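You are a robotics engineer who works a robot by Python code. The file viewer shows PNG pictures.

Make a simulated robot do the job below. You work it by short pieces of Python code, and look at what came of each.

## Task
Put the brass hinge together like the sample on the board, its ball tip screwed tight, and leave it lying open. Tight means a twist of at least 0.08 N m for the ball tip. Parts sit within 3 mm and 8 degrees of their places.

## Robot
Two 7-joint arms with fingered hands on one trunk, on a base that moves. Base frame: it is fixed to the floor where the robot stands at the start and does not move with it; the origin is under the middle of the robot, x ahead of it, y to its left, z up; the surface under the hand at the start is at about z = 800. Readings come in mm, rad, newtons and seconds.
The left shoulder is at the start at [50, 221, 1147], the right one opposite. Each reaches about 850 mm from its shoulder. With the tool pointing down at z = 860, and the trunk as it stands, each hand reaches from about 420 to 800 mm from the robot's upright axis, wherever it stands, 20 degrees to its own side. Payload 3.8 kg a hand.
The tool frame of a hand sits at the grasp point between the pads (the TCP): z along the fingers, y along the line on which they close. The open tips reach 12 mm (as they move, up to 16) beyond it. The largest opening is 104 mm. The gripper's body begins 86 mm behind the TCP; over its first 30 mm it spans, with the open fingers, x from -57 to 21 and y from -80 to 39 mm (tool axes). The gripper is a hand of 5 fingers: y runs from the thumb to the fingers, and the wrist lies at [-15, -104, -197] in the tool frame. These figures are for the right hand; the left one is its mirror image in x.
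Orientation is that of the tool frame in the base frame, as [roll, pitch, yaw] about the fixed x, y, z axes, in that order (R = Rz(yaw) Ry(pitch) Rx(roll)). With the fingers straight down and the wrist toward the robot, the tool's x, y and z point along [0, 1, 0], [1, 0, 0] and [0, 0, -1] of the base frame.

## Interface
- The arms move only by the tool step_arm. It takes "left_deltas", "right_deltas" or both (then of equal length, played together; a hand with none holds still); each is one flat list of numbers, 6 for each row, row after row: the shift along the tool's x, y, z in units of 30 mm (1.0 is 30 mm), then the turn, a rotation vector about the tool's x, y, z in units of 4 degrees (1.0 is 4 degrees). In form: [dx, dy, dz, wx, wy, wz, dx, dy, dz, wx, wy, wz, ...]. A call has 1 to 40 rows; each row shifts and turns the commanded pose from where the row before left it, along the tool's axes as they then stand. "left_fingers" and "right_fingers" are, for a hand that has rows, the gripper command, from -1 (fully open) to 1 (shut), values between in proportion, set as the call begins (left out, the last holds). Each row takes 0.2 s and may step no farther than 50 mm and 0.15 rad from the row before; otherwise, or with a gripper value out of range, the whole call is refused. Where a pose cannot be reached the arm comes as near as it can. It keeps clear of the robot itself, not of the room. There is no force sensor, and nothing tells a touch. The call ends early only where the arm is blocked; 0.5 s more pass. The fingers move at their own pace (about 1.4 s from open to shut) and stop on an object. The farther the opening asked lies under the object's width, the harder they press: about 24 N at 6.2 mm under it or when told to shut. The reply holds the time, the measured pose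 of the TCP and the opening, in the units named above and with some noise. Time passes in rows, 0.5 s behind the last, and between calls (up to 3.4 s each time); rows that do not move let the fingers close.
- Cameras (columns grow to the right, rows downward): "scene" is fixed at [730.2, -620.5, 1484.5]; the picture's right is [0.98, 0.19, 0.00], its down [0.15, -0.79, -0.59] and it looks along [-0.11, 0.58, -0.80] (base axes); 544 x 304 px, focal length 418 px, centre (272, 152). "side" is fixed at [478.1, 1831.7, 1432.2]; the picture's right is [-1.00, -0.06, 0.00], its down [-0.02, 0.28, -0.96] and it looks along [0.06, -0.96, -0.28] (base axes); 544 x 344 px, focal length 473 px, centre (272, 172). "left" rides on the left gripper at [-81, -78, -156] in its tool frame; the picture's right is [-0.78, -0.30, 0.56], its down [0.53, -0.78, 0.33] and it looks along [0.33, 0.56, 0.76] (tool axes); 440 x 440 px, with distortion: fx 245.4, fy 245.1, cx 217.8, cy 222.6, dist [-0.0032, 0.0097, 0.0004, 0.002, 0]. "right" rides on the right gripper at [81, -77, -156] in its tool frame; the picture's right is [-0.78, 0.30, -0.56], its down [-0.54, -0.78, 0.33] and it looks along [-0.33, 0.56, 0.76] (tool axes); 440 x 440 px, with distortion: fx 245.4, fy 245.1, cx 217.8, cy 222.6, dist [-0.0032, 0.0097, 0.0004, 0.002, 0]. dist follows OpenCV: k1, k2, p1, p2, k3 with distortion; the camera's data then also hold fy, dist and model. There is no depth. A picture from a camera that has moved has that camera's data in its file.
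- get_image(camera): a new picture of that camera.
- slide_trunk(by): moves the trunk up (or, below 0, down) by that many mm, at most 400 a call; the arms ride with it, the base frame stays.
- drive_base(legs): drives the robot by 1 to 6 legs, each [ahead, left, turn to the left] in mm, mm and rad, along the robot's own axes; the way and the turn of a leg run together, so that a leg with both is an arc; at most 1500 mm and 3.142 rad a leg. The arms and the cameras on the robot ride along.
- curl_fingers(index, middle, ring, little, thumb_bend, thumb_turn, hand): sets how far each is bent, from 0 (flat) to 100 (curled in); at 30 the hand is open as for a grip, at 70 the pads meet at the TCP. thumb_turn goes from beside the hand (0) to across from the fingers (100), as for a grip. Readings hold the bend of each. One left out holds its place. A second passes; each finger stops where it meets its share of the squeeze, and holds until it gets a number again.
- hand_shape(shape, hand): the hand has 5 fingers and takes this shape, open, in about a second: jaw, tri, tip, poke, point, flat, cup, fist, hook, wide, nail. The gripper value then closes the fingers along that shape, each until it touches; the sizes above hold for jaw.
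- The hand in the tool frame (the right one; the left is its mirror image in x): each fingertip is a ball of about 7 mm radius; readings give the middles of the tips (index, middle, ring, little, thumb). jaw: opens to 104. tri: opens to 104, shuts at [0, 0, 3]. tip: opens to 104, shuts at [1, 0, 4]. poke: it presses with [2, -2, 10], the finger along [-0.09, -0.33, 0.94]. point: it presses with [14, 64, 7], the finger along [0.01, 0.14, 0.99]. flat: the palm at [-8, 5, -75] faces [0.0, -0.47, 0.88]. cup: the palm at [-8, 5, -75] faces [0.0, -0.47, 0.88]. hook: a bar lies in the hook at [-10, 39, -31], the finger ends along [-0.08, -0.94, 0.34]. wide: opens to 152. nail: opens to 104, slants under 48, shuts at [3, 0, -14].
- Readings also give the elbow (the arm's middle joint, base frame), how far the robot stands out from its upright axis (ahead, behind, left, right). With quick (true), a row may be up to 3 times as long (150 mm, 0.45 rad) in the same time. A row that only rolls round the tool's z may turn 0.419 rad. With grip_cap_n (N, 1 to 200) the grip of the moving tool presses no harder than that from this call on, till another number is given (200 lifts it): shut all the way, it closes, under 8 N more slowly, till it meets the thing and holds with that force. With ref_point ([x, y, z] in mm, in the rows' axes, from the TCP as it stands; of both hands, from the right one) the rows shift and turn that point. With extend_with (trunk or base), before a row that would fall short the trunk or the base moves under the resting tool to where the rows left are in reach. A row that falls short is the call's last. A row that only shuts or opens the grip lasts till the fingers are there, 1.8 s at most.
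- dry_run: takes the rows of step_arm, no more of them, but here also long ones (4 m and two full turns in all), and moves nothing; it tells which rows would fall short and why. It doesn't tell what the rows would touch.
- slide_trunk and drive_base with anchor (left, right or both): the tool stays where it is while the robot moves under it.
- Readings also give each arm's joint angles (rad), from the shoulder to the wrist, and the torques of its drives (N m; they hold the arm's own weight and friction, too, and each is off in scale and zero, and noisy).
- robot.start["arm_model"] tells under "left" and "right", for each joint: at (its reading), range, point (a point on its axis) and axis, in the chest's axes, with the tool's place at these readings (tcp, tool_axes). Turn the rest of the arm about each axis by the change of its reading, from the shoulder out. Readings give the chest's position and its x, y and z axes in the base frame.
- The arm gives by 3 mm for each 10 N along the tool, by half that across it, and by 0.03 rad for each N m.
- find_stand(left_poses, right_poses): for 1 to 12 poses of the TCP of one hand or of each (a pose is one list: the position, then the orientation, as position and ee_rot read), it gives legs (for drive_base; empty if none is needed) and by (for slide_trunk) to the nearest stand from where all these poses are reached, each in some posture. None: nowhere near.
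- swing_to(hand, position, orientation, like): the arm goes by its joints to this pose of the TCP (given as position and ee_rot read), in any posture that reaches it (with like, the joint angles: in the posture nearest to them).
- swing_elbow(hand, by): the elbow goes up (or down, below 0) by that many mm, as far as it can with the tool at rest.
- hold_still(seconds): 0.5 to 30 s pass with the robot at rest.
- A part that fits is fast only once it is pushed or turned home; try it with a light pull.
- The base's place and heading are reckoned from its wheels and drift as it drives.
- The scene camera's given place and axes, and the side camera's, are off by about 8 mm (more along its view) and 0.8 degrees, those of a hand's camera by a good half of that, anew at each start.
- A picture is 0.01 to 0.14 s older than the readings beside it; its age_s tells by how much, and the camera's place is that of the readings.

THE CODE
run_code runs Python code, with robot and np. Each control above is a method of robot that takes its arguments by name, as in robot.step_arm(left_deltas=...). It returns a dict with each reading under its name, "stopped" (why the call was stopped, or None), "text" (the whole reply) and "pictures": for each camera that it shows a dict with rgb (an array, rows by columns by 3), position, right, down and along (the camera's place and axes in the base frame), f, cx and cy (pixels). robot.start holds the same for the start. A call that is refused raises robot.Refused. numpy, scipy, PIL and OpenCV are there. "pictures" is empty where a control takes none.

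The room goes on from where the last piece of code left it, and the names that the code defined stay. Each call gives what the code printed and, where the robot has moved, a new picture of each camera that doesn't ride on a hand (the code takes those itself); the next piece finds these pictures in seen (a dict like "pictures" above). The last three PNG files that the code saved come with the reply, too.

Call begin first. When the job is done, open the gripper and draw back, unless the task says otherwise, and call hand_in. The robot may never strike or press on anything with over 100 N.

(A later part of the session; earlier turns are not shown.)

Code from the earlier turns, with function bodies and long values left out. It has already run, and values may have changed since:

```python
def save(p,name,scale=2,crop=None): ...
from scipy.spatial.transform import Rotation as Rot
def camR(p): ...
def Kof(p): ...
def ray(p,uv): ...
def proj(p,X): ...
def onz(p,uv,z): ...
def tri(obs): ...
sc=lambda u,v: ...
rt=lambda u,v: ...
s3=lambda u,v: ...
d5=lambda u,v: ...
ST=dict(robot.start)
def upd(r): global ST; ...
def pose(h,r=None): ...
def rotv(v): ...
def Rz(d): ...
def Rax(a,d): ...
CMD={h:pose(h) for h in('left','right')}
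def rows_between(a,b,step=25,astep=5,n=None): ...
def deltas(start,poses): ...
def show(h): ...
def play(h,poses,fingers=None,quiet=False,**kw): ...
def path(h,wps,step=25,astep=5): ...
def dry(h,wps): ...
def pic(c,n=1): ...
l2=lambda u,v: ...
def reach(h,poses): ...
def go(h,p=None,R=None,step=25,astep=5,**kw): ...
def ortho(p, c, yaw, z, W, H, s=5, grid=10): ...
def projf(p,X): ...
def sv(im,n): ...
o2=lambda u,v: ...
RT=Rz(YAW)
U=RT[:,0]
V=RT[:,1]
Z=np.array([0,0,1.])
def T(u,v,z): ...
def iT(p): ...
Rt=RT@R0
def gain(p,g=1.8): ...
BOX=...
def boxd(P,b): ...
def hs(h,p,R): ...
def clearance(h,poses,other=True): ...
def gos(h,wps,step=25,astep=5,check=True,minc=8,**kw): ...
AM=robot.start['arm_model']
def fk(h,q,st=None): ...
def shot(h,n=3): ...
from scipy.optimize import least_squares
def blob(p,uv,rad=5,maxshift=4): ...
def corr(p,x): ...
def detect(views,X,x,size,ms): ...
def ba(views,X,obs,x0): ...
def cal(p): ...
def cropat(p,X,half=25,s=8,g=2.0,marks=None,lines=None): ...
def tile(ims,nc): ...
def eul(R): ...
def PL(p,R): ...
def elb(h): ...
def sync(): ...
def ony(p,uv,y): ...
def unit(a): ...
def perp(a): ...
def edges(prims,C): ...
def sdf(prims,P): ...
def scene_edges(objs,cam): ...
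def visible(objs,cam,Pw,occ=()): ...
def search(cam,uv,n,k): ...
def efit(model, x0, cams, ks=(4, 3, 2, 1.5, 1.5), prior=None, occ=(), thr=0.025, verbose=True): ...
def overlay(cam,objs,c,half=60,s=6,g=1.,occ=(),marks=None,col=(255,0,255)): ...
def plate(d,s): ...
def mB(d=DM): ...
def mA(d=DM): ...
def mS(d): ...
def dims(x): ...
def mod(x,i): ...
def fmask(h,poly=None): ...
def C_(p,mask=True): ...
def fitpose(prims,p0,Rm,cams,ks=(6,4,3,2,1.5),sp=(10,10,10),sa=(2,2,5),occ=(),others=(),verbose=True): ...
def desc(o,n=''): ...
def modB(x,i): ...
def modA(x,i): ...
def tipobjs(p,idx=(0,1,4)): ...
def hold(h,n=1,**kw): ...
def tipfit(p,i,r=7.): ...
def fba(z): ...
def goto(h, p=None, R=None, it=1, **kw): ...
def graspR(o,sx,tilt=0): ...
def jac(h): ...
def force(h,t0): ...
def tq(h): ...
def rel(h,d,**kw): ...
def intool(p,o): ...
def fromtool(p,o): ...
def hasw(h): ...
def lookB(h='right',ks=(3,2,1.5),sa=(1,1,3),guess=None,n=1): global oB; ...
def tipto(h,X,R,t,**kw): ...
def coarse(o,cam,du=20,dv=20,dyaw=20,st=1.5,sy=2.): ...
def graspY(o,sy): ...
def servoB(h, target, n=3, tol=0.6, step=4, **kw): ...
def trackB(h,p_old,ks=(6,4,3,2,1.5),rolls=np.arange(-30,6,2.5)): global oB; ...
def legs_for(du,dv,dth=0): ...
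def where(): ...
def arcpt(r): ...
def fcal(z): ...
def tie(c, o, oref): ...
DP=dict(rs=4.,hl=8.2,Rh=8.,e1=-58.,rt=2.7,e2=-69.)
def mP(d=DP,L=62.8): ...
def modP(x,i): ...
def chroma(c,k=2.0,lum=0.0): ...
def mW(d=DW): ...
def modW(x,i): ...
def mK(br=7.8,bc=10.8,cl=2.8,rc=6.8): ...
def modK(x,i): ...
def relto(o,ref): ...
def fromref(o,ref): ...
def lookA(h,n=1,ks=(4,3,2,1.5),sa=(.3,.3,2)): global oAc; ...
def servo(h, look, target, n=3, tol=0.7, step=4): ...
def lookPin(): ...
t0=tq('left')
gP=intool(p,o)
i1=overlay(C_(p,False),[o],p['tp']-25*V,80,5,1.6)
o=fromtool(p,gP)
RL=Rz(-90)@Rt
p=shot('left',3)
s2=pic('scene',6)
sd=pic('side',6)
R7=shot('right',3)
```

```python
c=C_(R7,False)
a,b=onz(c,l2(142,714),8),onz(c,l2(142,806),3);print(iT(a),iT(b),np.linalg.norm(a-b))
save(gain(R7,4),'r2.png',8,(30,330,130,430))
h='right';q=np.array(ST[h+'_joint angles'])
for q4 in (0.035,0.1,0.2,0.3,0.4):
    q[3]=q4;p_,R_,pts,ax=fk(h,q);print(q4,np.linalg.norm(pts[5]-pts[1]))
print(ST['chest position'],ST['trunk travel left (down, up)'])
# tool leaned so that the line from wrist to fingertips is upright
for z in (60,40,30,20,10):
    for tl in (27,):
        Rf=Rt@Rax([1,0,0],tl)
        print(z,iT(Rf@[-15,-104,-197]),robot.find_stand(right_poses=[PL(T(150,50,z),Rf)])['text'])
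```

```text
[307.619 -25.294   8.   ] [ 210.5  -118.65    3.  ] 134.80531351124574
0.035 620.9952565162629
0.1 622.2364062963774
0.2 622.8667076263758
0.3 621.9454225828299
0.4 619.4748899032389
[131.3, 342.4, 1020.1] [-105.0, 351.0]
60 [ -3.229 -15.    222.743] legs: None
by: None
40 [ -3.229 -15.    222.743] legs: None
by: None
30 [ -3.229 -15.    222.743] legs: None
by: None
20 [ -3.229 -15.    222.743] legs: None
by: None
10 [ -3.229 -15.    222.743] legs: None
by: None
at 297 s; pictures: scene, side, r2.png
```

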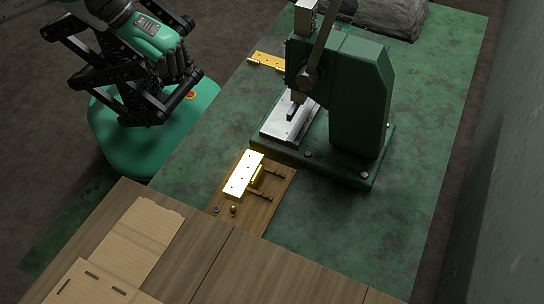

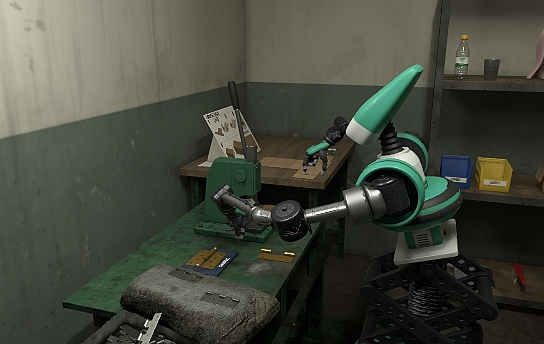

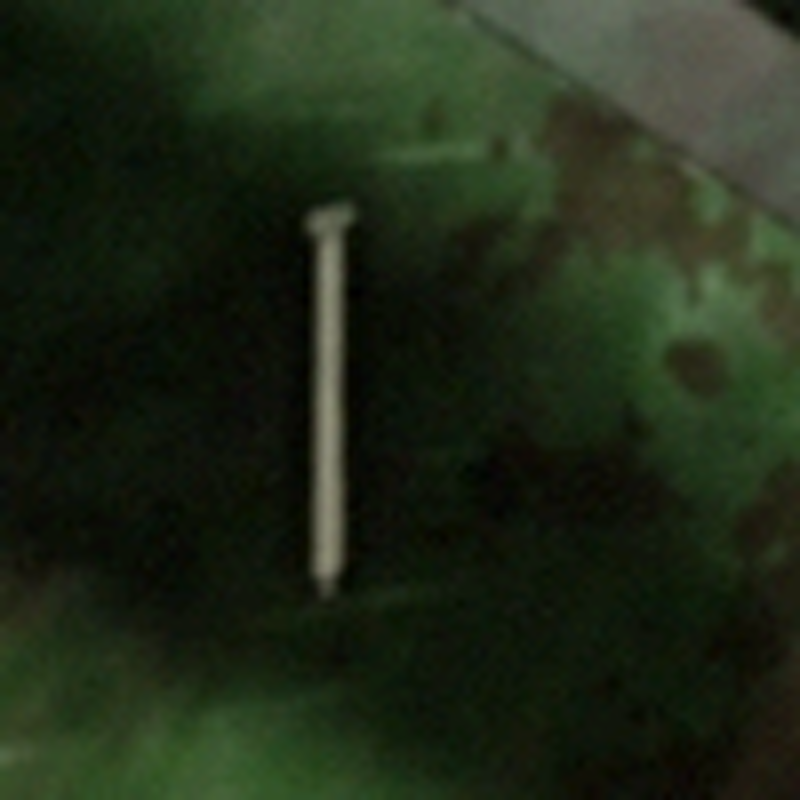

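```python
Wr=np.array([-15,-104.4,-197.2])
upd(robot.hand_shape(shape='jaw',hand='right'))
FK_={}
for b in (0,5,10,15,20,25,30,40,50,60,70,80,90,100):
    upd(robot.curl_fingers(index=b,middle=b,ring=b,little=b,thumb_bend=10,thumb_turn=30,hand='right'))
    if abs(ST['right_bend'][0]-b)>2: upd(robot.hold_still(seconds=.6))
    t=np.array(ST['right_fingertips']);FK_[b]=t
    print(b,ST['right_bend'],t[:4].round(0).tolist(),np.linalg.norm(t[:4]-Wr,axis=1).round(0))
upd(robot.curl_fingers(index=5,middle=5,ring=5,little=5,hand='right'))
for tt in (100,70,40,0):
    for b in (0,40,70,85,100):
        upd(robot.curl_fingers(thumb_bend=b,thumb_turn=tt,hand='right'));t=np.array(ST['right_fingertips'][4]);print(tt,b,ST['right_bend'][4:],t,np.linalg.norm(t-Wr).round())
```

```text
0 [21.0, 12.0, 9.0, 18.0, 24.0, 81.0] [[9.0, 71.0, -3.0], [-10.0, 90.0, -7.0], [-31.0, 87.0, -14.0], [-50.0, 66.0, -25.0]] [262. 272. 266. 245.]
5 [21.0, 7.0, 8.0, 14.0, 15.0, 77.0] [[9.0, 72.0, -4.0], [-11.0, 97.0, -11.0], [-32.0, 90.0, -17.0], [-48.0, 67.0, -27.0]] [263. 275. 265. 244.]
10 [19.0, 10.0, 10.0, 21.0, 16.0, 67.0] [[9.0, 73.0, -4.0], [-11.0, 92.0, -8.0], [-31.0, 86.0, -13.0], [-48.0, 63.0, -23.0]] [263. 273. 265. 244.]
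15 [20.0, 15.0, 15.0, 37.0, 25.0, 58.0] [[9.0, 73.0, -4.0], [-11.0, 84.0, -2.0], [-30.0, 80.0, -9.0], [-43.0, 50.0, -17.0]] [263. 271. 264. 239.]
20 [20.0, 20.0, 20.0, 36.0, 6.0, 54.0] [[7.0, 72.0, -4.0], [-12.0, 77.0, 0.0], [-28.0, 73.0, -5.0], [-43.0, 52.0, -16.0]] [263. 268. 262. 241.]
25 [26.0, 25.0, 25.0, 42.0, 6.0, 49.0] [[6.0, 65.0, -1.0], [-11.0, 67.0, 3.0], [-30.0, 67.0, -2.0], [-41.0, 46.0, -14.0]] [260. 264. 260. 238.]
30 [30.0, 30.0, 30.0, 34.0, 8.0, 42.0] [[6.0, 58.0, 3.0], [-11.0, 59.0, 4.0], [-28.0, 60.0, -0.0], [-42.0, 54.0, -18.0]] [259. 260. 257. 240.]
40 [29.0, 38.0, 38.0, 41.0, 11.0, 33.0] [[6.0, 58.0, 2.0], [-11.0, 48.0, 5.0], [-27.0, 49.0, 1.0], [-44.0, 47.0, -14.0]] [259. 253. 250. 239.]
50 [42.0, 50.0, 50.0, 48.0, 19.0, 28.0] [[7.0, 42.0, 6.0], [-11.0, 33.0, 4.0], [-28.0, 34.0, 1.0], [-44.0, 39.0, -12.0]] [251. 244. 242. 236.]
60 [55.0, 60.0, 60.0, 56.0, 22.0, 28.0] [[7.0, 24.0, 7.0], [-11.0, 20.0, 5.0], [-28.0, 20.0, 1.0], [-43.0, 26.0, -11.0]] [242. 237. 234. 229.]
70 [62.0, 67.0, 67.0, 69.0, 21.0, 28.0] [[7.0, 16.0, 4.0], [-12.0, 11.0, 4.0], [-28.0, 10.0, -0.0], [-43.0, 10.0, -12.0]] [235. 232. 229. 220.]
80 [73.0, 75.0, 76.0, 74.0, 22.0, 30.0] [[6.0, 0.0, -0.0], [-10.0, -6.0, -5.0], [-25.0, -7.0, -9.0], [-37.0, -1.0, -16.0]] [224. 216. 212. 210.]
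90 [76.0, 81.0, 81.0, 81.0, 10.0, 33.0] [[6.0, -8.0, -6.0], [-12.0, -15.0, -15.0], [-25.0, -17.0, -19.0], [-35.0, -13.0, -27.0]] [215. 203. 199. 194.]
100 [78.0, 86.0, 85.0, 85.0, 14.0, 29.0] [[4.0, -11.0, -9.0], [-10.0, -21.0, -28.0], [-23.0, -23.0, -29.0], [-33.0, -19.0, -34.0]] [211. 189. 187. 185.]
100 0 [0.0, 47.0] [ 77.1 -71.7 -35.8] 189.0
100 40 [36.0, 65.0] [ 53.4 -58.2 -10.5] 204.0
100 70 [62.0, 81.0] [ 28.6 -33.7   2.5] 216.0
100 85 [75.0, 100.0] [ 6.1  0.7 -1.2] 223.0
100 100 [100.0, 80.0] [  7.6  27.2 -19.3] 222.0
70 0 [99.0, 65.0] [22.7 10.8 -6.4] 226.0
70 40 [83.0, 62.0] [27.7  2.5 -2.3] 226.0
70 70 [33.0, 66.0] [30.3 -7.1  1.1] 225.0
70 85 [34.0, 64.0] [32.  -5.8  0.5] 226.0
70 100 [33.0, 61.0] [28.6  4.4 -2.1] 228.0
40 0 [33.0, 47.0] [ 57.8 -21.1  -7.5] 220.0
40 40 [34.0, 35.0] [ 71.8 -27.8 -17.4] 214.0
40 70 [34.0, 42.0] [ 70.8 -19.6 -16.8] 217.0
40 85 [79.0, 30.0] [ 67.7   0.9 -19.6] 222.0
40 100 [76.0, 29.0] [ 59.9  13.  -18.7] 226.0
0 0 [32.0, 24.0] [ 84.2   1.3 -33.5] 219.0
0 40 [34.0, 21.0] [ 91.1  -5.  -41.6] 213.0
0 70 [33.0, 18.0] [ 94.6  -8.2 -46. ] 210.0
0 85 [80.0, 19.0] [ 86.1  11.1 -45.2] 216.0
0 100 [92.0, 20.0] [ 61.7  35.1 -44.2] 221.0
at 355 s; pictures: scene, side
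```

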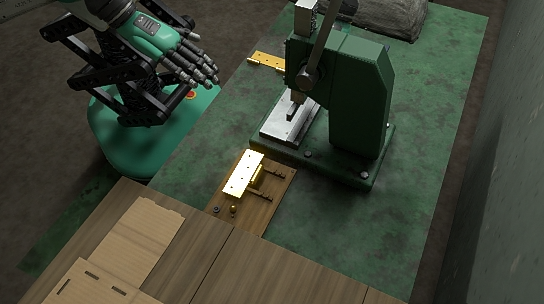

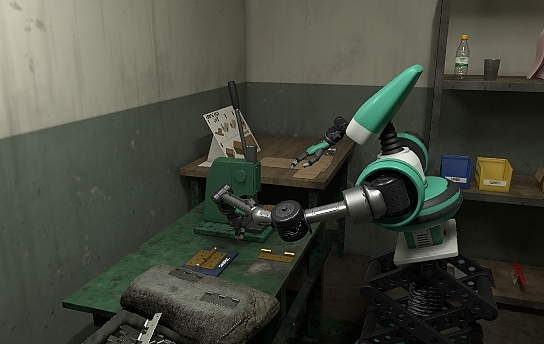

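```python
upd(robot.hand_shape(shape='jaw',hand='right'));hold('right',1,fingers=-1,grip_cap_n=200,quiet=True)
FK_={}
for b in (30,20,15,10,5,0,40,50,60,70,80,90,100):
    upd(robot.curl_fingers(index=b,middle=b,ring=b,little=b,thumb_bend=10,thumb_turn=30,hand='right'))
    if abs(ST['right_bend'][0]-b)>2: upd(robot.hold_still(seconds=.6))
    t=np.array(ST['right_fingertips']);FK_[b]=t
    print(b,ST['right_bend'],t[:4].round(0).tolist(),np.linalg.norm(t[:4]-Wr,axis=1).round(0))
for shp in ('flat','cup','point','poke','hook','wide'):
    upd(robot.hand_shape(shape=shp,hand='right'));upd(robot.hold_still(seconds=.6));t=np.array(ST['right_fingertips']);print(shp,ST['right_bend'],t.round(0).tolist(),np.linalg.norm(t-Wr,axis=1).round(0))
upd(robot.hand_shape(shape='jaw',hand='right'))
upd(robot.curl_fingers(index=5,middle=5,ring=5,little=5,hand='right'))
for tt in (100,80,60):
    for b in (50,70,80,90,100):
        upd(robot.curl_fingers(thumb_bend=b,thumb_turn=tt,hand='right'));t=np.array(ST['right_fingertips'][4]);print(tt,b,ST['right_bend'][4:],t,np.linalg.norm(t-Wr).round())
```

```text
30 [30.0, 30.0, 30.0, 33.0, 14.0, 68.0] [[6.0, 59.0, 3.0], [-11.0, 58.0, 4.0], [-28.0, 60.0, 1.0], [-42.0, 55.0, -18.0]] [259. 259. 258. 242.]
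20 [21.0, 20.0, 20.0, 21.0, 11.0, 31.0] [[7.0, 72.0, -3.0], [-11.0, 76.0, 0.0], [-30.0, 73.0, -5.0], [-46.0, 63.0, -22.0]] [263. 268. 262. 244.]
15 [14.0, 15.0, 15.0, 14.0, 17.0, 29.0] [[10.0, 79.0, -9.0], [-11.0, 85.0, -3.0], [-29.0, 80.0, -9.0], [-48.0, 68.0, -27.0]] [264. 272. 264. 244.]
10 [8.0, 10.0, 10.0, 8.0, 15.0, 29.0] [[10.0, 86.0, -14.0], [-11.0, 92.0, -8.0], [-31.0, 86.0, -13.0], [-50.0, 71.0, -30.0]] [266. 272. 265. 245.]
5 [4.0, 5.0, 5.0, 4.0, 13.0, 29.0] [[11.0, 92.0, -20.0], [-12.0, 99.0, -13.0], [-32.0, 93.0, -18.0], [-51.0, 73.0, -32.0]] [266. 275. 267. 245.]
0 [0.0, 1.0, 0.0, 0.0, 13.0, 29.0] [[12.0, 97.0, -24.0], [-11.0, 106.0, -20.0], [-32.0, 98.0, -24.0], [-53.0, 77.0, -37.0]] [267. 275. 266. 245.]
40 [40.0, 38.0, 38.0, 40.0, 11.0, 29.0] [[6.0, 48.0, 5.0], [-11.0, 48.0, 5.0], [-28.0, 48.0, -0.0], [-43.0, 47.0, -14.0]] [253. 253. 250. 240.]
50 [50.0, 50.0, 50.0, 43.0, 11.0, 29.0] [[6.0, 34.0, 4.0], [-11.0, 33.0, 4.0], [-27.0, 34.0, -0.0], [-44.0, 44.0, -14.0]] [245. 244. 241. 238.]
60 [60.0, 60.0, 60.0, 55.0, 10.0, 29.0] [[6.0, 20.0, 5.0], [-11.0, 20.0, 4.0], [-26.0, 21.0, -1.0], [-44.0, 28.0, -12.0]] [238. 237. 233. 230.]
70 [69.0, 69.0, 70.0, 70.0, 10.0, 29.0] [[6.0, 8.0, 4.0], [-10.0, 7.0, 4.0], [-26.0, 8.0, 1.0], [-43.0, 10.0, -12.0]] [231. 230. 228. 220.]
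80 [79.0, 80.0, 80.0, 80.0, 10.0, 29.0] [[3.0, -11.0, -10.0], [-10.0, -8.0, -15.0], [-25.0, -11.0, -20.0], [-34.0, -9.0, -28.0]] [210. 206. 201. 195.]
90 [90.0, 90.0, 90.0, 90.0, 9.0, 29.0] [[4.0, -16.0, -37.0], [-8.0, -14.0, -39.0], [-24.0, -17.0, -43.0], [-34.0, -15.0, -49.0]] [184. 183. 178. 174.]
100 [99.0, 100.0, 100.0, 100.0, 9.0, 29.0] [[4.0, -6.0, -57.0], [-9.0, -8.0, -56.0], [-25.0, -10.0, -63.0], [-36.0, -10.0, -67.0]] [172. 171. 164. 162.]
flat [0.0, 0.0, 0.0, 0.0, 70.0, 0.0] [[12.0, 96.0, -24.0], [-10.0, 105.0, -18.0], [-33.0, 97.0, -24.0], [-55.0, 76.0, -36.0], [41.0, 58.0, -47.0]] [266. 275. 267. 245. 228.]
cup [0.0, 0.0, 0.0, 0.0, 75.0, 25.0] [[18.0, 100.0, -29.0], [-9.0, 110.0, -24.0], [-38.0, 98.0, -25.0], [-64.0, 77.0, -40.0], [54.0, 40.0, -34.0]] [267. 276. 267. 245. 229.]
point [29.0, 100.0, 100.0, 100.0, 98.0, 87.0] [[14.0, 62.0, 0.0], [-10.0, -7.0, -58.0], [-25.0, -10.0, -62.0], [-38.0, -10.0, -66.0], [18.0, 32.0, -27.0]] [260. 170. 165. 163. 220.]
poke [71.0, 93.0, 95.0, 96.0, 100.0, 100.0] [[3.0, -2.0, 2.0], [-8.0, -4.0, -46.0], [-25.0, -7.0, -55.0], [-38.0, -9.0, -62.0], [6.0, -4.0, -42.0]] [225. 181. 173. 167. 186.]
hook [60.0, 52.0, 58.0, 67.0, 77.0, 13.0] [[8.0, 33.0, -16.0], [-10.0, 37.0, -11.0], [-28.0, 31.0, -15.0], [-46.0, 22.0, -30.0], [50.0, 47.0, -42.0]] [228. 234. 227. 212. 226.]
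wide [14.0, 16.0, 13.0, 0.0, 0.0, 100.0] [[6.0, 83.0, -14.0], [-11.0, 83.0, -13.0], [-28.0, 83.0, -18.0], [-46.0, 78.0, -38.0], [-0.0, -83.0, -15.0]] [263. 263. 260. 244. 184.]
100 50 [32.0, 100.0] [ -2.9 -49.2   3.7] 209.0
100 70 [33.0, 100.0] [ -1.6 -20.9   6.4] 220.0
100 80 [33.0, 100.0] [ 0.3 -9.6  4.1] 223.0
100 90 [78.0, 91.0] [1.2 4.8 1.6] 227.0
100 100 [100.0, 58.0] [ 16.5  34.6 -31.6] 218.0
80 50 [82.0, 44.0] [48.2 -3.1 -9.8] 222.0
80 70 [33.0, 52.0] [ 54.2 -16.4  -4.7] 223.0
80 80 [79.0, 46.0] [45.4 -1.1 -7.1] 225.0
80 90 [100.0, 34.0] [ 43.3  22.1 -20.9] 225.0
80 100 [100.0, 29.0] [ 34.4  37.7 -40.1] 218.0
60 50 [37.0, 36.0] [ 68.5 -10.5 -22. ] 216.0
60 70 [81.0, 40.0] [ 53.4  -2.3 -13.1] 221.0
60 80 [85.0, 34.0] [ 54.5   6.4 -14.7] 225.0
60 90 [100.0, 24.0] [ 49.5  24.6 -27.7] 223.0
60 100 [100.0, 29.0] [ 33.9  38.2 -41.5] 217.0
at 410 s; pictures: scene, side
```

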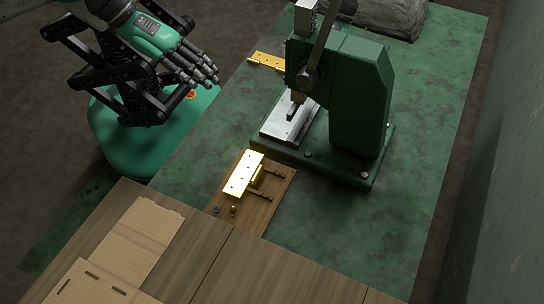

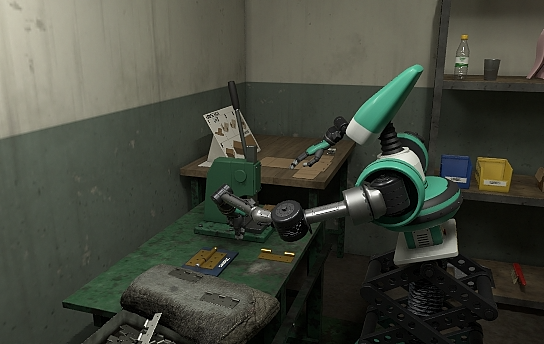

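```python
upd(robot.hand_shape(shape='jaw',hand='right'))
hold('left',1,fingers=0.3,grip_cap_n=200,quiet=True)
gos('left',[(T(600,400,780),Rz(-70)@Rt),(T(470,520,870),Rz(-10)@Rt)],step=20);elb('left')
go('right',T(430,120,860),Rz(10)@Rt)
upd(robot.drive_base(legs=[legs_for(-200,-80)]));sync();where()
upd(robot.slide_trunk(by=-110,anchor='both'));sync();where();elb('left');elb('right')
print(ST['chest position'],ST['chest axes'],ST['trunk travel left (down, up)'],ST['stands out'])
R8=shot('right',4);save(gain(R8,2.5),'r.png',2)
```

```text
left pos [588.  383.  867.3] err [-0.571  2.364 -2.7  ] aerr [-0.118  0.017  0.203] w 37.5 q [ 1.592  1.124 -1.054  2.337  1.107 -1.473  0.974] t 418.5
left shoulder [  77.  585. 1007.] elbow [225. 837. 977.] wrist [ 369.  555. 1065.] arm clearance (150.5, 'bag')
right pos [447.6   5.8 863.1] err [1.194 1.181 3.1  ] aerr [-0.086  0.329 -0.203] w 96.3 q [ 2.129  1.555 -1.599  2.457  1.292 -1.229  0.787] t 419.8
base [-223.  285.] heading rel -0.24067735047989913 L [269. 443. 866.] R [230.  41. 862.]
base [-223.  285.] heading rel -0.24067735047989913 L [268. 442. 868.] R [230.  40. 863.]
left shoulder [-73. 505. 873.] elbow [103. 740. 881.] wrist [ 167.  475. 1066.] arm clearance (170.8, 'bag')
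right shoulder [-74.  63. 873.] elbow [ -36. -227.  902.] wrist [ 129.    9. 1062.] arm clearance (320.5, 'wood')
[-30.7, 302.2, 893.3] [[0.8312, -0.2249, -0.5085], [0.2611, 0.9653, 0.0], [0.4908, -0.1328, 0.8611]] [0.0, 456.0] [557.0, 371.0, 531.0, 578.0]
at 425 s; pictures: scene, side, r.png
```

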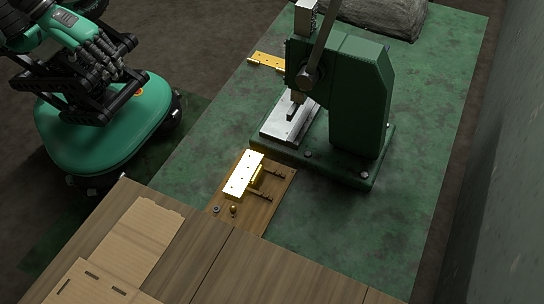

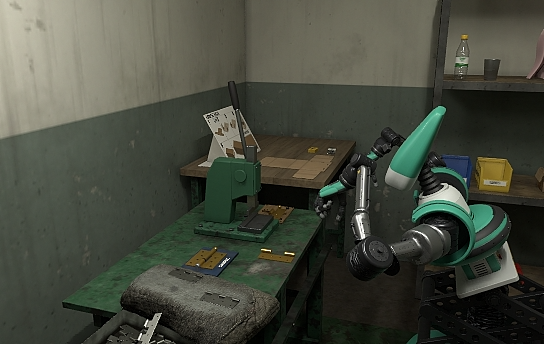

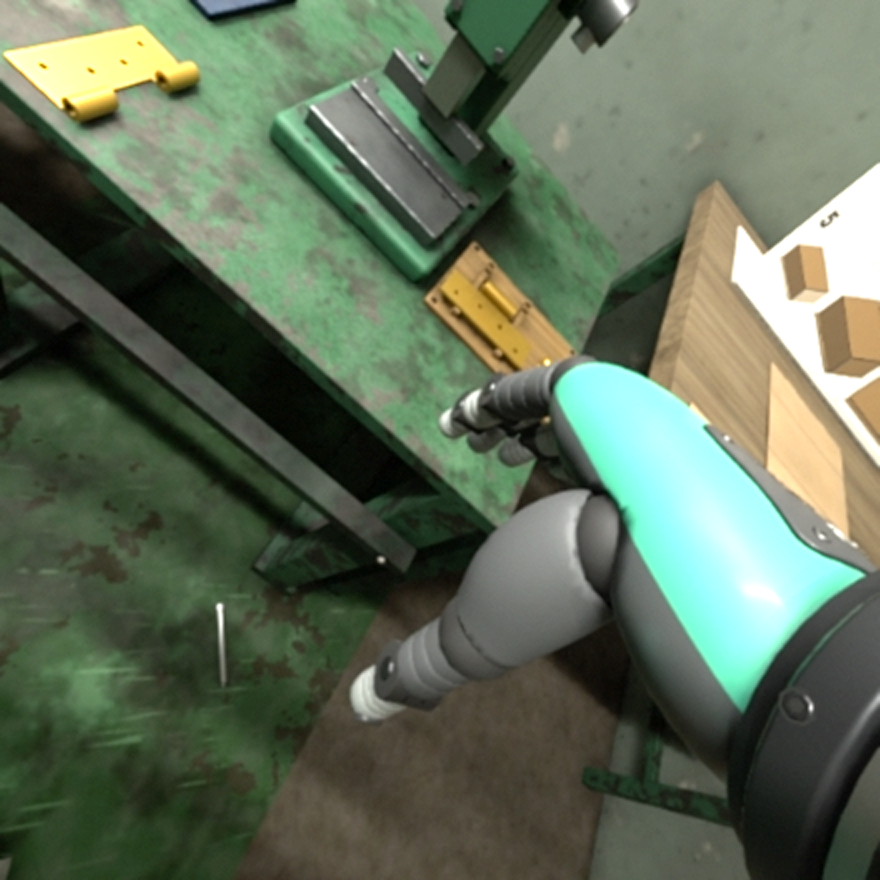

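```python
c=C_(R8,False);c7=C_(R7,False)
print(iT(onz(c,l2(219.5,606),8)),iT(onz(c,l2(224,688),3)),'leg',[iT(onz(c,l2(*uv),0)).round() for uv in[(252,570),(290,591)]])
def ik(h,p,R,q0,qref=None,w=.003):
    rg=np.array(AM[h]['range']);qref=np.array(q0 if qref is None else qref,float)
    def f(q):
        a,A,_,_=fk(h,q);return np.concatenate([(a-p)/100,Rot.from_matrix(A@R.T).as_rotvec()*2,w*(q-qref)])
    s=least_squares(f,np.clip(q0,rg[:,0]+.03,rg[:,1]-.03),bounds=(rg[:,0]+.02,rg[:,1]-.02));return s.x,np.linalg.norm(s.fun[:3])*100,np.degrees(np.linalg.norm(s.fun[3:6])/2)
def BR(x,y,z):
    b=ST['robot x, y, heading'];return np.array([b[0],b[1],0])+rotv([0,0,b[2]])@[x,y,z]
def iBR(p):
    b=ST['robot x, y, heading'];return (np.array(p)-[b[0],b[1],0])@rotv([0,0,b[2]])
def Rfloor(yaw,tilt=38,side=0): return Rz(yaw)@Rax(U,side)@Rt@Rax([1,0,0],tilt)
tm=np.array([-2.5,58.5,3.5])
for z in (200,100,50,20,6):
    Rf=Rfloor(-136,38);pt=BR(232,-330,z)-Rf@tm
    q,e1,e2=ik('right',pt,Rf,[.3,.3,0,.8,-.8,-.4,1.]);print(z,q,round(e1,1),round(e2,1),iBR(fk('right',q)[2][3]).round(),robot.find_stand(right_poses=[PL(pt,Rf)])['text'].replace('\n',' '))
print(iT(Rf.T))
```

```text
[310.506 -23.168   8.   ] [ 208.482 -121.484    3.   ] leg [array([398., -30.,   0.]), array([ 410., -118.,    0.])]
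200 [-0.05  -0.381  0.607  1.801  0.085 -1.118  1.632] 0.0 0.0 [  17. -128.  628.] legs: [] by: 0.0
100 [ 0.124 -0.236  0.623  1.304  0.101 -0.839  1.645] 0.0 0.0 [  58. -170.  599.] legs: [] by: 0.0
50 [ 0.262 -0.138  0.64   0.957  0.117 -0.658  1.628] 0.0 0.0 [  95. -199.  586.] legs: [] by: 0.0
20 [ 0.393 -0.049  0.666  0.641  0.137 -0.502  1.584] 0.0 0.0 [ 132. -225.  580.] legs: None by: None
6 [ 0.519  0.036  0.72   0.348  0.153 -0.363  1.508] 0.0 0.0 [ 168. -251.  582.] legs: None by: None
[[ 0.695 -0.719  0.   ]
 [-0.567 -0.547 -0.616]
 [ 0.443  0.428 -0.788]]
at 429 s; pictures: scene, side
```

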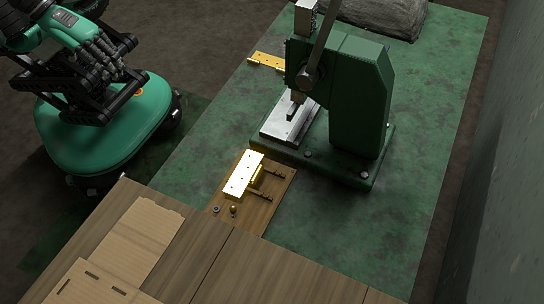

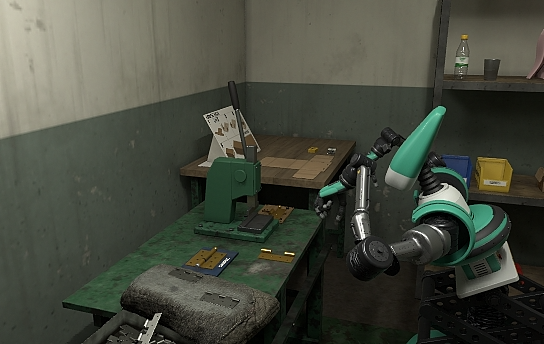

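```python
def tp_(x,y,z,R): return (BR(x,y,z)-R@tm,R)
wps=[tp_(470,-380,650,Rfloor(0,20)),tp_(380,-420,420,Rfloor(-30,38)),tp_(300,-400,220,Rfloor(-90,38)),tp_(270,-370,130,Rfloor(-136,38))]
dry('right',wps)
for w in wps:
    gos('right',[w],step=25,astep=5,minc=30);elb('right');print(iBR(ST['right_elbow']).round(),ST['chest position'][2])
for xy in [(232,-330),(225,-320),(215,-305),(200,-320),(240,-290)]:
    print(xy);dry('right',[tp_(*xy,z,Rfloor(-136,38)) for z in (100,50,30,20,12,6,2)])
```

```text
every row is in reach
right fingertips at the last pose, as now bent (base frame): [[25.0, -99.0, 131.0], [15.0, -85.0, 129.0], [4.0, -72.0, 131.0], [-10.0, -62.0, 148.0], [102.0, -50.0, 203.0]]
right pos [ 158.5 -140.2  672.6] err [-1.982  0.954 -0.697] aerr [ 0.033 -0.096 -0.057] w 96.3 q [ 2.18   1.941 -1.525  2.375  1.506 -1.391  0.443] t 433.8
right shoulder [-71.  64. 866.] elbow [-150. -219.  862.] wrist [ 158. -109.  894.] arm clearance (186.4, 'wood')
[  75. -506.  863.] 886.5
right pos [  81.3 -137.3  457.9] err [-3.823  2.28  -0.874] aerr [0.015 0.258 0.034] w 96.3 q [ 1.897  1.798 -2.032  2.124  1.243 -1.004  0.932] t 436.3
right shoulder [-73.  62. 870.] elbow [-116. -229.  865.] wrist [ 141. -145.  676.] arm clearance (194.6, 'green')
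[ 107. -510.  867.] 889.9
right pos [ 54.7 -86.7 259.2] err [-1.588  3.595  0.426] aerr [ 0.186 -0.05   0.103] w 96.3 q [ 1.325  1.29  -2.105  1.735  0.67  -0.431  2.667] t 439.4
right shoulder [-72.  62. 869.] elbow [  -9. -212.  784.] wrist [  60. -110.  478.] arm clearance (291.3, 'green')
[ 219. -492.  783.] 889.0
right pos [ 58.7 -72.6 168.8] err [-2.387  3.545  0.026] aerr [0.005 0.11  0.037] w 96.3 q [ 0.291  0.909 -0.869  1.405  0.592 -0.576  3.002] t 442.0
right shoulder [-72.  63. 869.] elbow [-103. -153.  673.] wrist [ 37. -70. 387.] arm clearance (352.9, 'green')
[ 122. -440.  675.] 889.2
(232, -330)
every row is in reach
right fingertips at the last pose, as now bent (base frame): [[-2.0, -50.0, 3.0], [-11.0, -36.0, 1.0], [-22.0, -23.0, 3.0], [-37.0, -13.0, 20.0], [75.0, -1.0, 75.0]]
(225, -320)
every row is in reach
right fingertips at the last pose, as now bent (base frame): [[-6.0, -39.0, 3.0], [-16.0, -25.0, 1.0], [-27.0, -11.0, 3.0], [-41.0, -2.0, 20.0], [71.0, 11.0, 75.0]]
(215, -305)
every row is in reach
right fingertips at the last pose, as now bent (base frame): [[-11.0, -21.0, 3.0], [-21.0, -7.0, 1.0], [-32.0, 6.0, 3.0], [-47.0, 15.0, 20.0], [65.0, 28.0, 75.0]]
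(200, -320)
every row is in reach
right fingertips at the last pose, as now bent (base frame): [[-30.0, -32.0, 3.0], [-40.0, -18.0, 1.0], [-51.0, -5.0, 3.0], [-65.0, 5.0, 20.0], [47.0, 17.0, 76.0]]
(240, -290)
every row is in reach
right fingertips at the last pose, as now bent (base frame): [[17.0, -14.0, 3.0], [7.0, 0.0, 1.0], [-4.0, 14.0, 3.0], [-18.0, 23.0, 20.0], [93.0, 36.0, 75.0]]
at 442 s; pictures: scene, side
```

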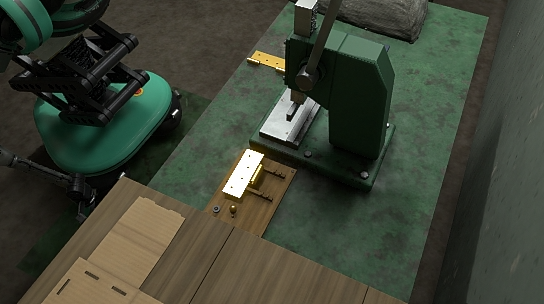

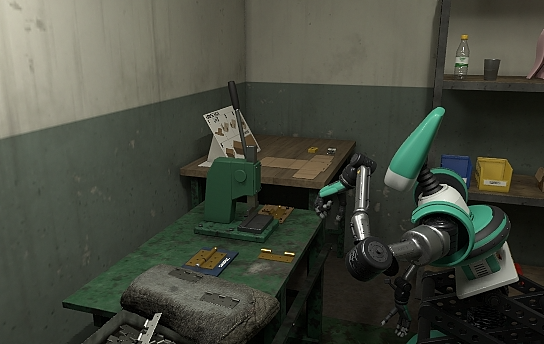

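```python
BOX['leg']=([396,-122,0],[450,-26,660]);BOX['bar']=([354,-112,465],[400,800,510]);BOX['floor']=([-2000,-2000,-100],[2000,2000,0])
p_,R_=tp_(250,-350,120,Rfloor(-136,35))
q,e1,e2=ik('right',p_,R_,[.25,.3,0,1.2,0.3,-.7,2.2],w=.01);print(q,e1,e2,iBR(fk('right',q)[2][3]))
r=upd(robot.swing_to(hand='right',position=[float(a) for a in p_],orientation=eul(R_),like=[float(a) for a in q]));sync();show('right');print(iBR(ST['right_elbow']))
upd(robot.curl_fingers(index=0,middle=27,ring=33,little=45,hand='right'));print(ST['right_bend'],ST['right_fingertips'])
go('right',*tp_(222,-325,90,Rfloor(-136,35)),step=12)
upd(robot.drive_base(legs=[legs_for(200,0)]));sync();where()
p=shot('right',4);save(gain(p,2.5),'r.png',2)
print(iT(p['tp']+p['tR']@tm))
```

```text
[-0.021  0.264  0.028  1.398  0.283 -0.877  2.299] 0.002570677940100886 0.00044177884218276215 [  27.265 -297.915  614.535]
right pos [ 47.4 -49.7 157.9] err [0. 0. 0.] aerr [0. 0. 0.] w 96.3 q [-0.023  0.239  0.054  1.4    0.272 -0.883  2.272] t 446.4
[  26.377 -296.908  613.   ]
[9.0, 27.0, 33.0, 46.0, 29.0, 97.0] [[10.9, 84.9, -13.3], [-10.4, 64.5, 2.9], [-27.6, 55.6, 0.5], [-41.7, 40.1, -11.6], [0.0, -60.7, 2.0]]
right pos [ 29.3 -19.9 125.5] err [ 0.974 -0.745 -0.921] aerr [-0.002 -0.114 -0.077] w 142.5 q [ 0.     0.216 -0.023  1.262  0.225 -0.752  2.332] t 449.1
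base [-24. 286.] heading rel -0.24067735047989913 L [470. 439. 866.] R [234. -12. 125.]
[198.589 -42.131  88.297]
at 452 s; pictures: scene, side, r.png
```

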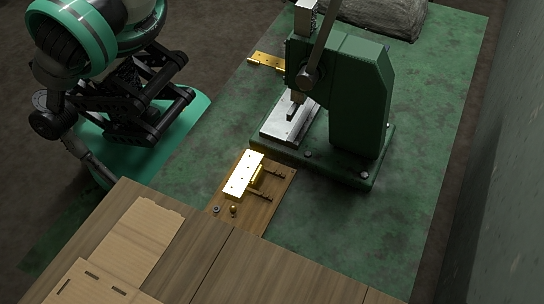

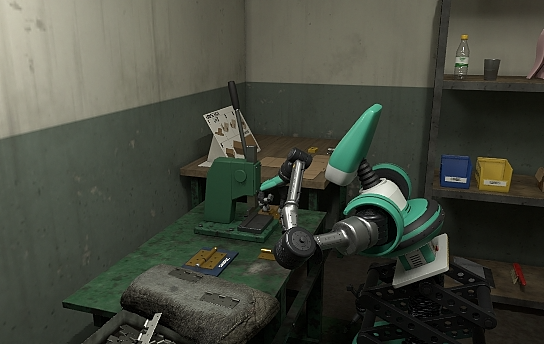

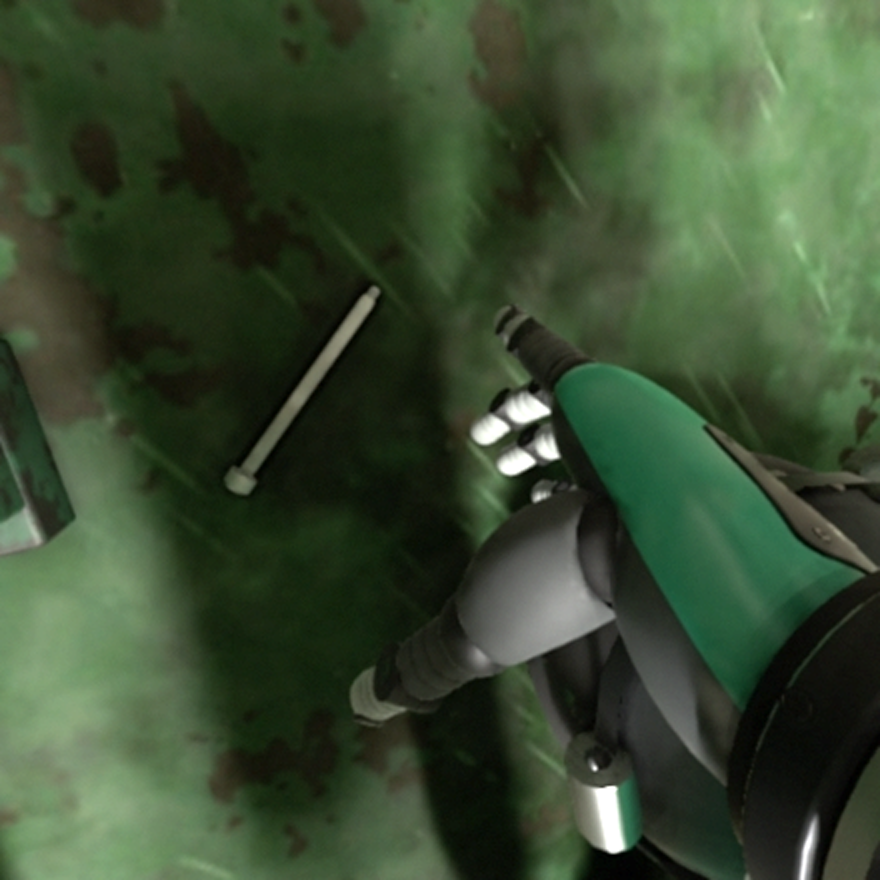

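```python
def pinfrom(a,b):
    # a: middle of the head, b: end of the tip
    x=unit(a-b);y=unit(np.cross(Z,x));return (mP(),b+x*68.5,np.array([x,y,np.cross(x,y)]).T)
def fitpin(o,cams,ks=(5,3,2,1.5),sp=(10,10,10),sa=(.3,.3,5),occ=(),verbose=False):
    sg=np.array(list(sp)+list(sa),float)
    f=lambda y,_:[(o[0],o[1]+RT@y[:3],o[2]@rotv(np.radians(y[3:])))]
    return f(efit(f,np.zeros(6),cams,ks=ks,prior=lambda y:y/sg,occ=occ,verbose=verbose),0)[0]
c=C_(p,False);oF=pinfrom(onz(c,l2(240,481),7.9),onz(c,l2(378,287),3.4));desc(oF)
oF=fitpin(oF,[c],verbose=True);desc(oF)
i1=overlay(c,[oF],oF[1],70,6,2.5)
tgt=oF[1]+oF[2][:,0]*45;d=iT(tgt-(p['tp']+p['tR']@tm));print(d)
upd(robot.drive_base(legs=[legs_for(d[0],d[1])]));sync();where();elb('right');print(clearance('right',[CMD['right']]))
p=shot('right',4);c=C_(p,False);oF=fitpin(coarse(oF,c,12,12,4),[c],verbose=True);desc(oF)
sv(tile([i1,overlay(c,[oF],oF[1],70,6,2.5)],2),'m.png')
print(ST['right_bend'],ST['right_fingertips'],iBR(p['tp']+p['tR']@tm))
```

```text
p [260.59 -71.72   5.6 ] yaw 43.17 pitch 1.84 roll 0.00
fit n 148 med 0.26 inl 0.64 x [ 2.012  1.3    5.538 -0.    -0.004 -0.072] sd [0.12  0.12  0.577 0.15  0.15  0.107]
 p [262.6  -70.42  11.14] yaw 43.09 pitch 1.85 roll 0.00
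[ 96.853   2.435 -75.709]
base [ 73. 289.] heading rel -0.641747807071475 L [567. 441. 866.] R [330. -10. 125.]
right shoulder [225.  65. 871.] elbow [103.   3. 611.] wrist [299. -19. 347.] arm clearance (42.1, 'leg')
(np.float64(-1.2), 'leg', 'sphere', 1, 'row', 0)
fit n 151 med 0.34 inl 0.83 x [ 1.915  0.627  2.549  0.    -0.017  0.396] sd [0.219 0.145 0.624 0.15  0.149 0.132]
 p [266.01 -69.8   13.69] yaw 43.49 pitch 1.86 roll -0.01
[0.0, 27.0, 33.0, 44.0, 34.0, 97.0] [[12.2, 98.6, -26.2], [-10.6, 64.2, 2.7], [-27.6, 55.6, 0.5], [-42.9, 41.3, -12.6], [-0.2, -60.3, 1.0]] [ 225.583 -326.291   88.689]
at 454 s; pictures: scene, side, m.png
```

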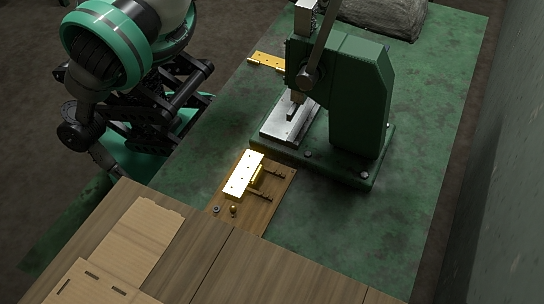

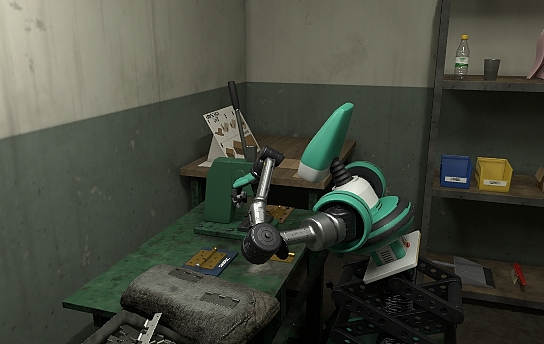

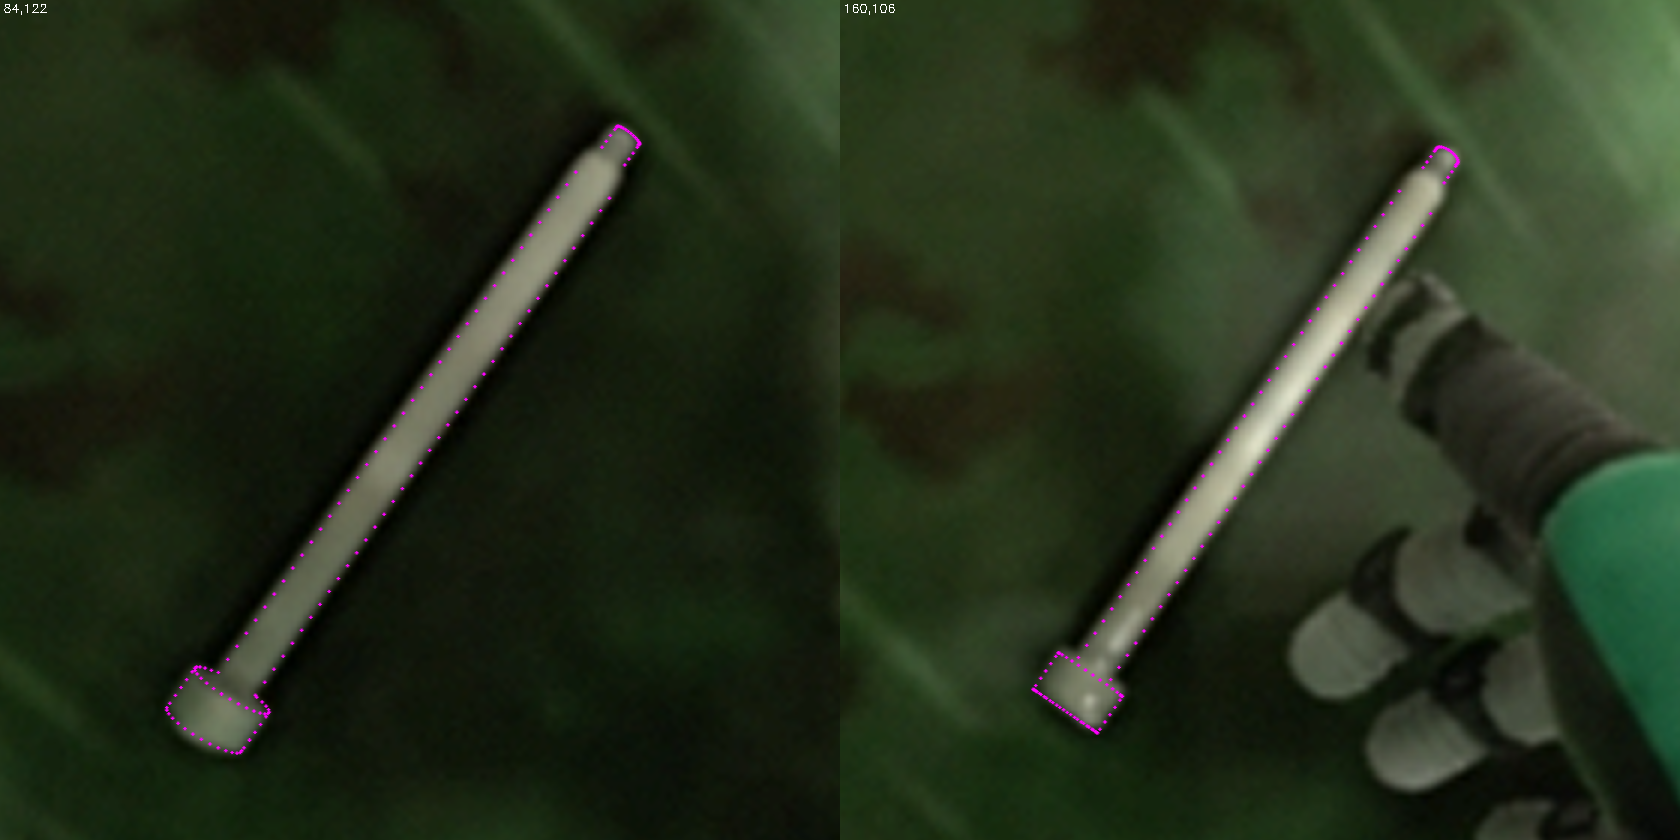

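```python
DP['hl']=9.7;oF=(mP(),oF[1],oF[2])
Rf=Rfloor(-136.5,35);xh=Rf[:,0]
def tipsw(): 
    p_,R_=pose('right');return p_+np.array(ST['right_fingertips'])@R_.T
a=oF[1]+oF[2][:,0]*40-xh*24
go('right',np.array([a[0],a[1],32])-Rf@tm,Rf,step=6,minc=-3);rel('right',[0,0,-4]);t0=tq('right');print(clearance('right',[CMD['right']]))
b0=np.array(ST['right_bend'])
for i in range(14):
    reach('right',[(CMD['right'][0]-[0,0,2],CMD['right'][1])])
    rel('right',[0,0,-2],quiet=True);F=force('right',t0)
    print('cmd',(CMD['right'][0]+Rf@tm)[2].round(1),'tips z',tipsw()[:3,2].round(1),'F',F.round(1),ST['right_bend'][:3],'q4',ST['right_joint angles'][3],'chest',ST['chest position'][2],(tq('right')-t0).round(2))
    if F[2]>3 or np.abs(np.array(ST['right_bend'])-b0)[:3].max()>2.5: break
p=shot('right',4);save(gain(p,2.5),'r.png',2)
```

```text
right pos [303.5 -76.8  68.2] err [-0.612 -0.405 -0.221] aerr [ 0.025 -0.165  0.365] w 146.7 q [ 0.173  0.187 -0.115  0.878  0.225 -0.531  2.347] t 456.5
right pos [304.1 -76.4  65.4] err [-0.012 -0.005  0.979] aerr [ 0.047 -0.087  0.308] w 146.7 q [ 0.19   0.183 -0.117  0.845  0.229 -0.517  2.34 ] t 457.2
(np.float64(15.9), 'leg', 'sphere', 1, 'row', 0)
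cmd 26.0 tips z [27.7 23.7 30.5] F [-0.   0.5  1.1] [0.0, 27.0, 33.0] q4 0.815 chest 892.6 [ 0.19 -0.26 -0.03  0.04 -0.17 -0.07  0.07]
cmd 24.0 tips z [25.3 21.4 28.1] F [-0.6  0.3  4. ] [0.0, 27.0, 33.0] q4 0.799 chest 892.6 [ 0.33 -0.73  0.05 -0.09 -0.13 -0.03  0.09]
at 460 s; pictures: scene, side, r.png
```

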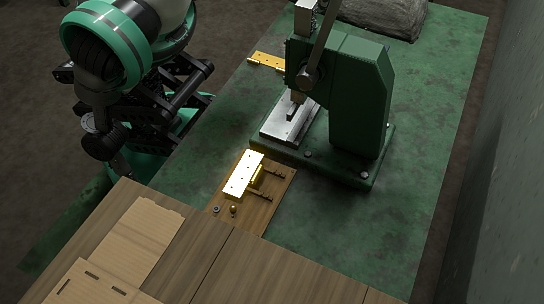

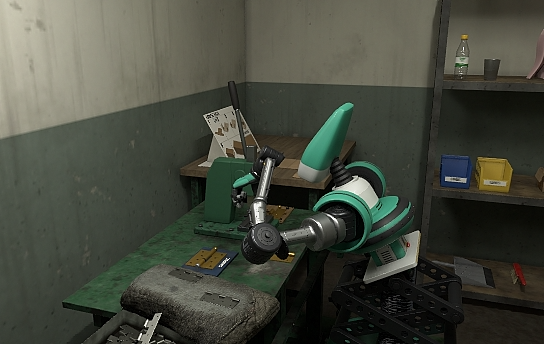

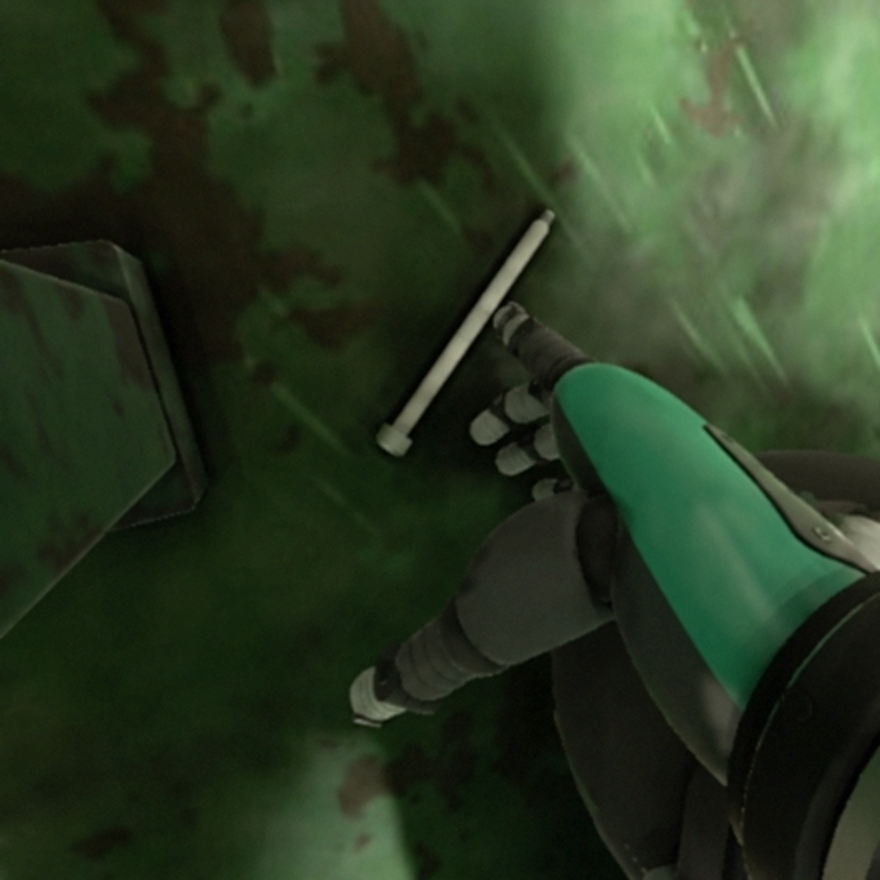

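```python
def lookF(n=2,ks=(4,3,2,1.5)):
    global oF
    p=shot('right',n);oF=fitpin(oF,[C_(p,False)],ks=ks);return p
for i in range(10):
    reach('right',[(CMD['right'][0]-[0,0,2],CMD['right'][1])])
    rel('right',[0,0,-2],quiet=True);p=lookF()
    print('cmd',(CMD['right'][0]+Rf@tm)[2].round(1),'tips z',tipsw()[:3,2].round(1),'pin',iT(oF[1]).round(1),ST['right_bend'][:3],ST['right_fingertips'][:2],'q4',ST['right_joint angles'][3],'chest',ST['chest position'][2],(tq('right')-t0).round(2))
    if np.abs(np.array(ST['right_bend'])-b0)[:3].max()>1.5: break
sv(overlay(C_(p,False),[oF],oF[1]+oF[2][:,0]*20,80,6,3),'o1.png')
```

```text
cmd 22.0 tips z [23.7 19.8 26.5] pin [264.4 -70.3   9.9] [0.0, 27.0, 33.0] [[12.2, 98.6, -26.2], [-10.6, 64.2, 2.7]] q4 0.773 chest 892.6 [-0.04 -0.08 -0.08  0.21 -0.11 -0.07  0.06]
cmd 20.0 tips z [22.3 18.4 25.1] pin [263.2 -70.8   9.9] [0.0, 27.0, 33.0] [[12.2, 98.6, -26.2], [-10.6, 64.2, 2.7]] q4 0.747 chest 892.6 [ 0.12  0.   -0.13  0.16 -0.1  -0.06  0.06]
cmd 18.0 tips z [20.6 16.7 23.4] pin [264.4 -69.6  10.9] [0.0, 27.0, 33.0] [[12.2, 98.6, -26.2], [-10.6, 64.2, 2.7]] q4 0.733 chest 892.6 [-0.17 -0.1  -0.09  0.2  -0.08 -0.07  0.05]
cmd 16.0 tips z [18.1 14.3 21. ] pin [263.6 -70.4   9.6] [0.0, 27.0, 33.0] [[12.2, 98.6, -26.2], [-10.6, 64.2, 2.7]] q4 0.717 chest 892.6 [ 0.09 -0.15 -0.16  0.06 -0.08 -0.07  0.07]
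cmd 14.0 tips z [17.  13.2 19.9] pin [265.  -70.5  10.2] [0.0, 27.0, 33.0] [[12.2, 98.6, -26.2], [-10.6, 64.2, 2.7]] q4 0.688 chest 892.6 [ 0.35 -0.24 -0.12 -0.01 -0.08 -0.05  0.05]
cmd 12.0 tips z [13.5  9.5 16.2] pin [265.6 -71.1  18.3] [0.0, 27.0, 33.0] [[12.2, 98.6, -26.2], [-10.6, 64.2, 2.7]] q4 0.656 chest 892.6 [ 0.21 -0.25 -0.11 -0.1  -0.1  -0.07  0.05]
cmd 10.0 tips z [13.   9.  15.7] pin [267.3 -71.9  25.7] [0.0, 27.0, 33.0] [[12.2, 98.6, -26.2], [-10.6, 64.2, 2.7]] q4 0.628 chest 892.6 [ 1.24 -0.43 -0.12  0.09 -0.11  0.05  0.08]
cmd 8.0 tips z [11.1  7.8 13.7] pin [267.5 -72.4  27.8] [0.0, 27.0, 33.0] [[11.3, 97.4, -25.4], [-10.7, 65.0, 1.2]] q4 0.611 chest 892.6 [-0.29  1.8   0.55 -0.77 -0.31 -0.08  0.  ]
cmd 6.0 tips z [11.7  6.9 13. ] pin [269.9 -75.7  29.1] [0.0, 28.0, 33.0] [[11.9, 95.7, -25.0], [-11.4, 63.2, 2.7]] q4 0.59 chest 890.1 [ 0.3   0.49  0.11 -1.04 -0.16  0.34  0.05]
cmd 4.0 tips z [10.1  7.1 11.2] pin [270.7 -76.   29.3] [0.0, 30.0, 33.0] [[11.9, 95.7, -25.0], [-11.4, 59.1, 3.0]] q4 0.553 chest 890.0 [ 3.74 -2.31 -0.84  1.53  0.16  1.24  0.06]
at 471 s; pictures: scene, side, o1.png
```

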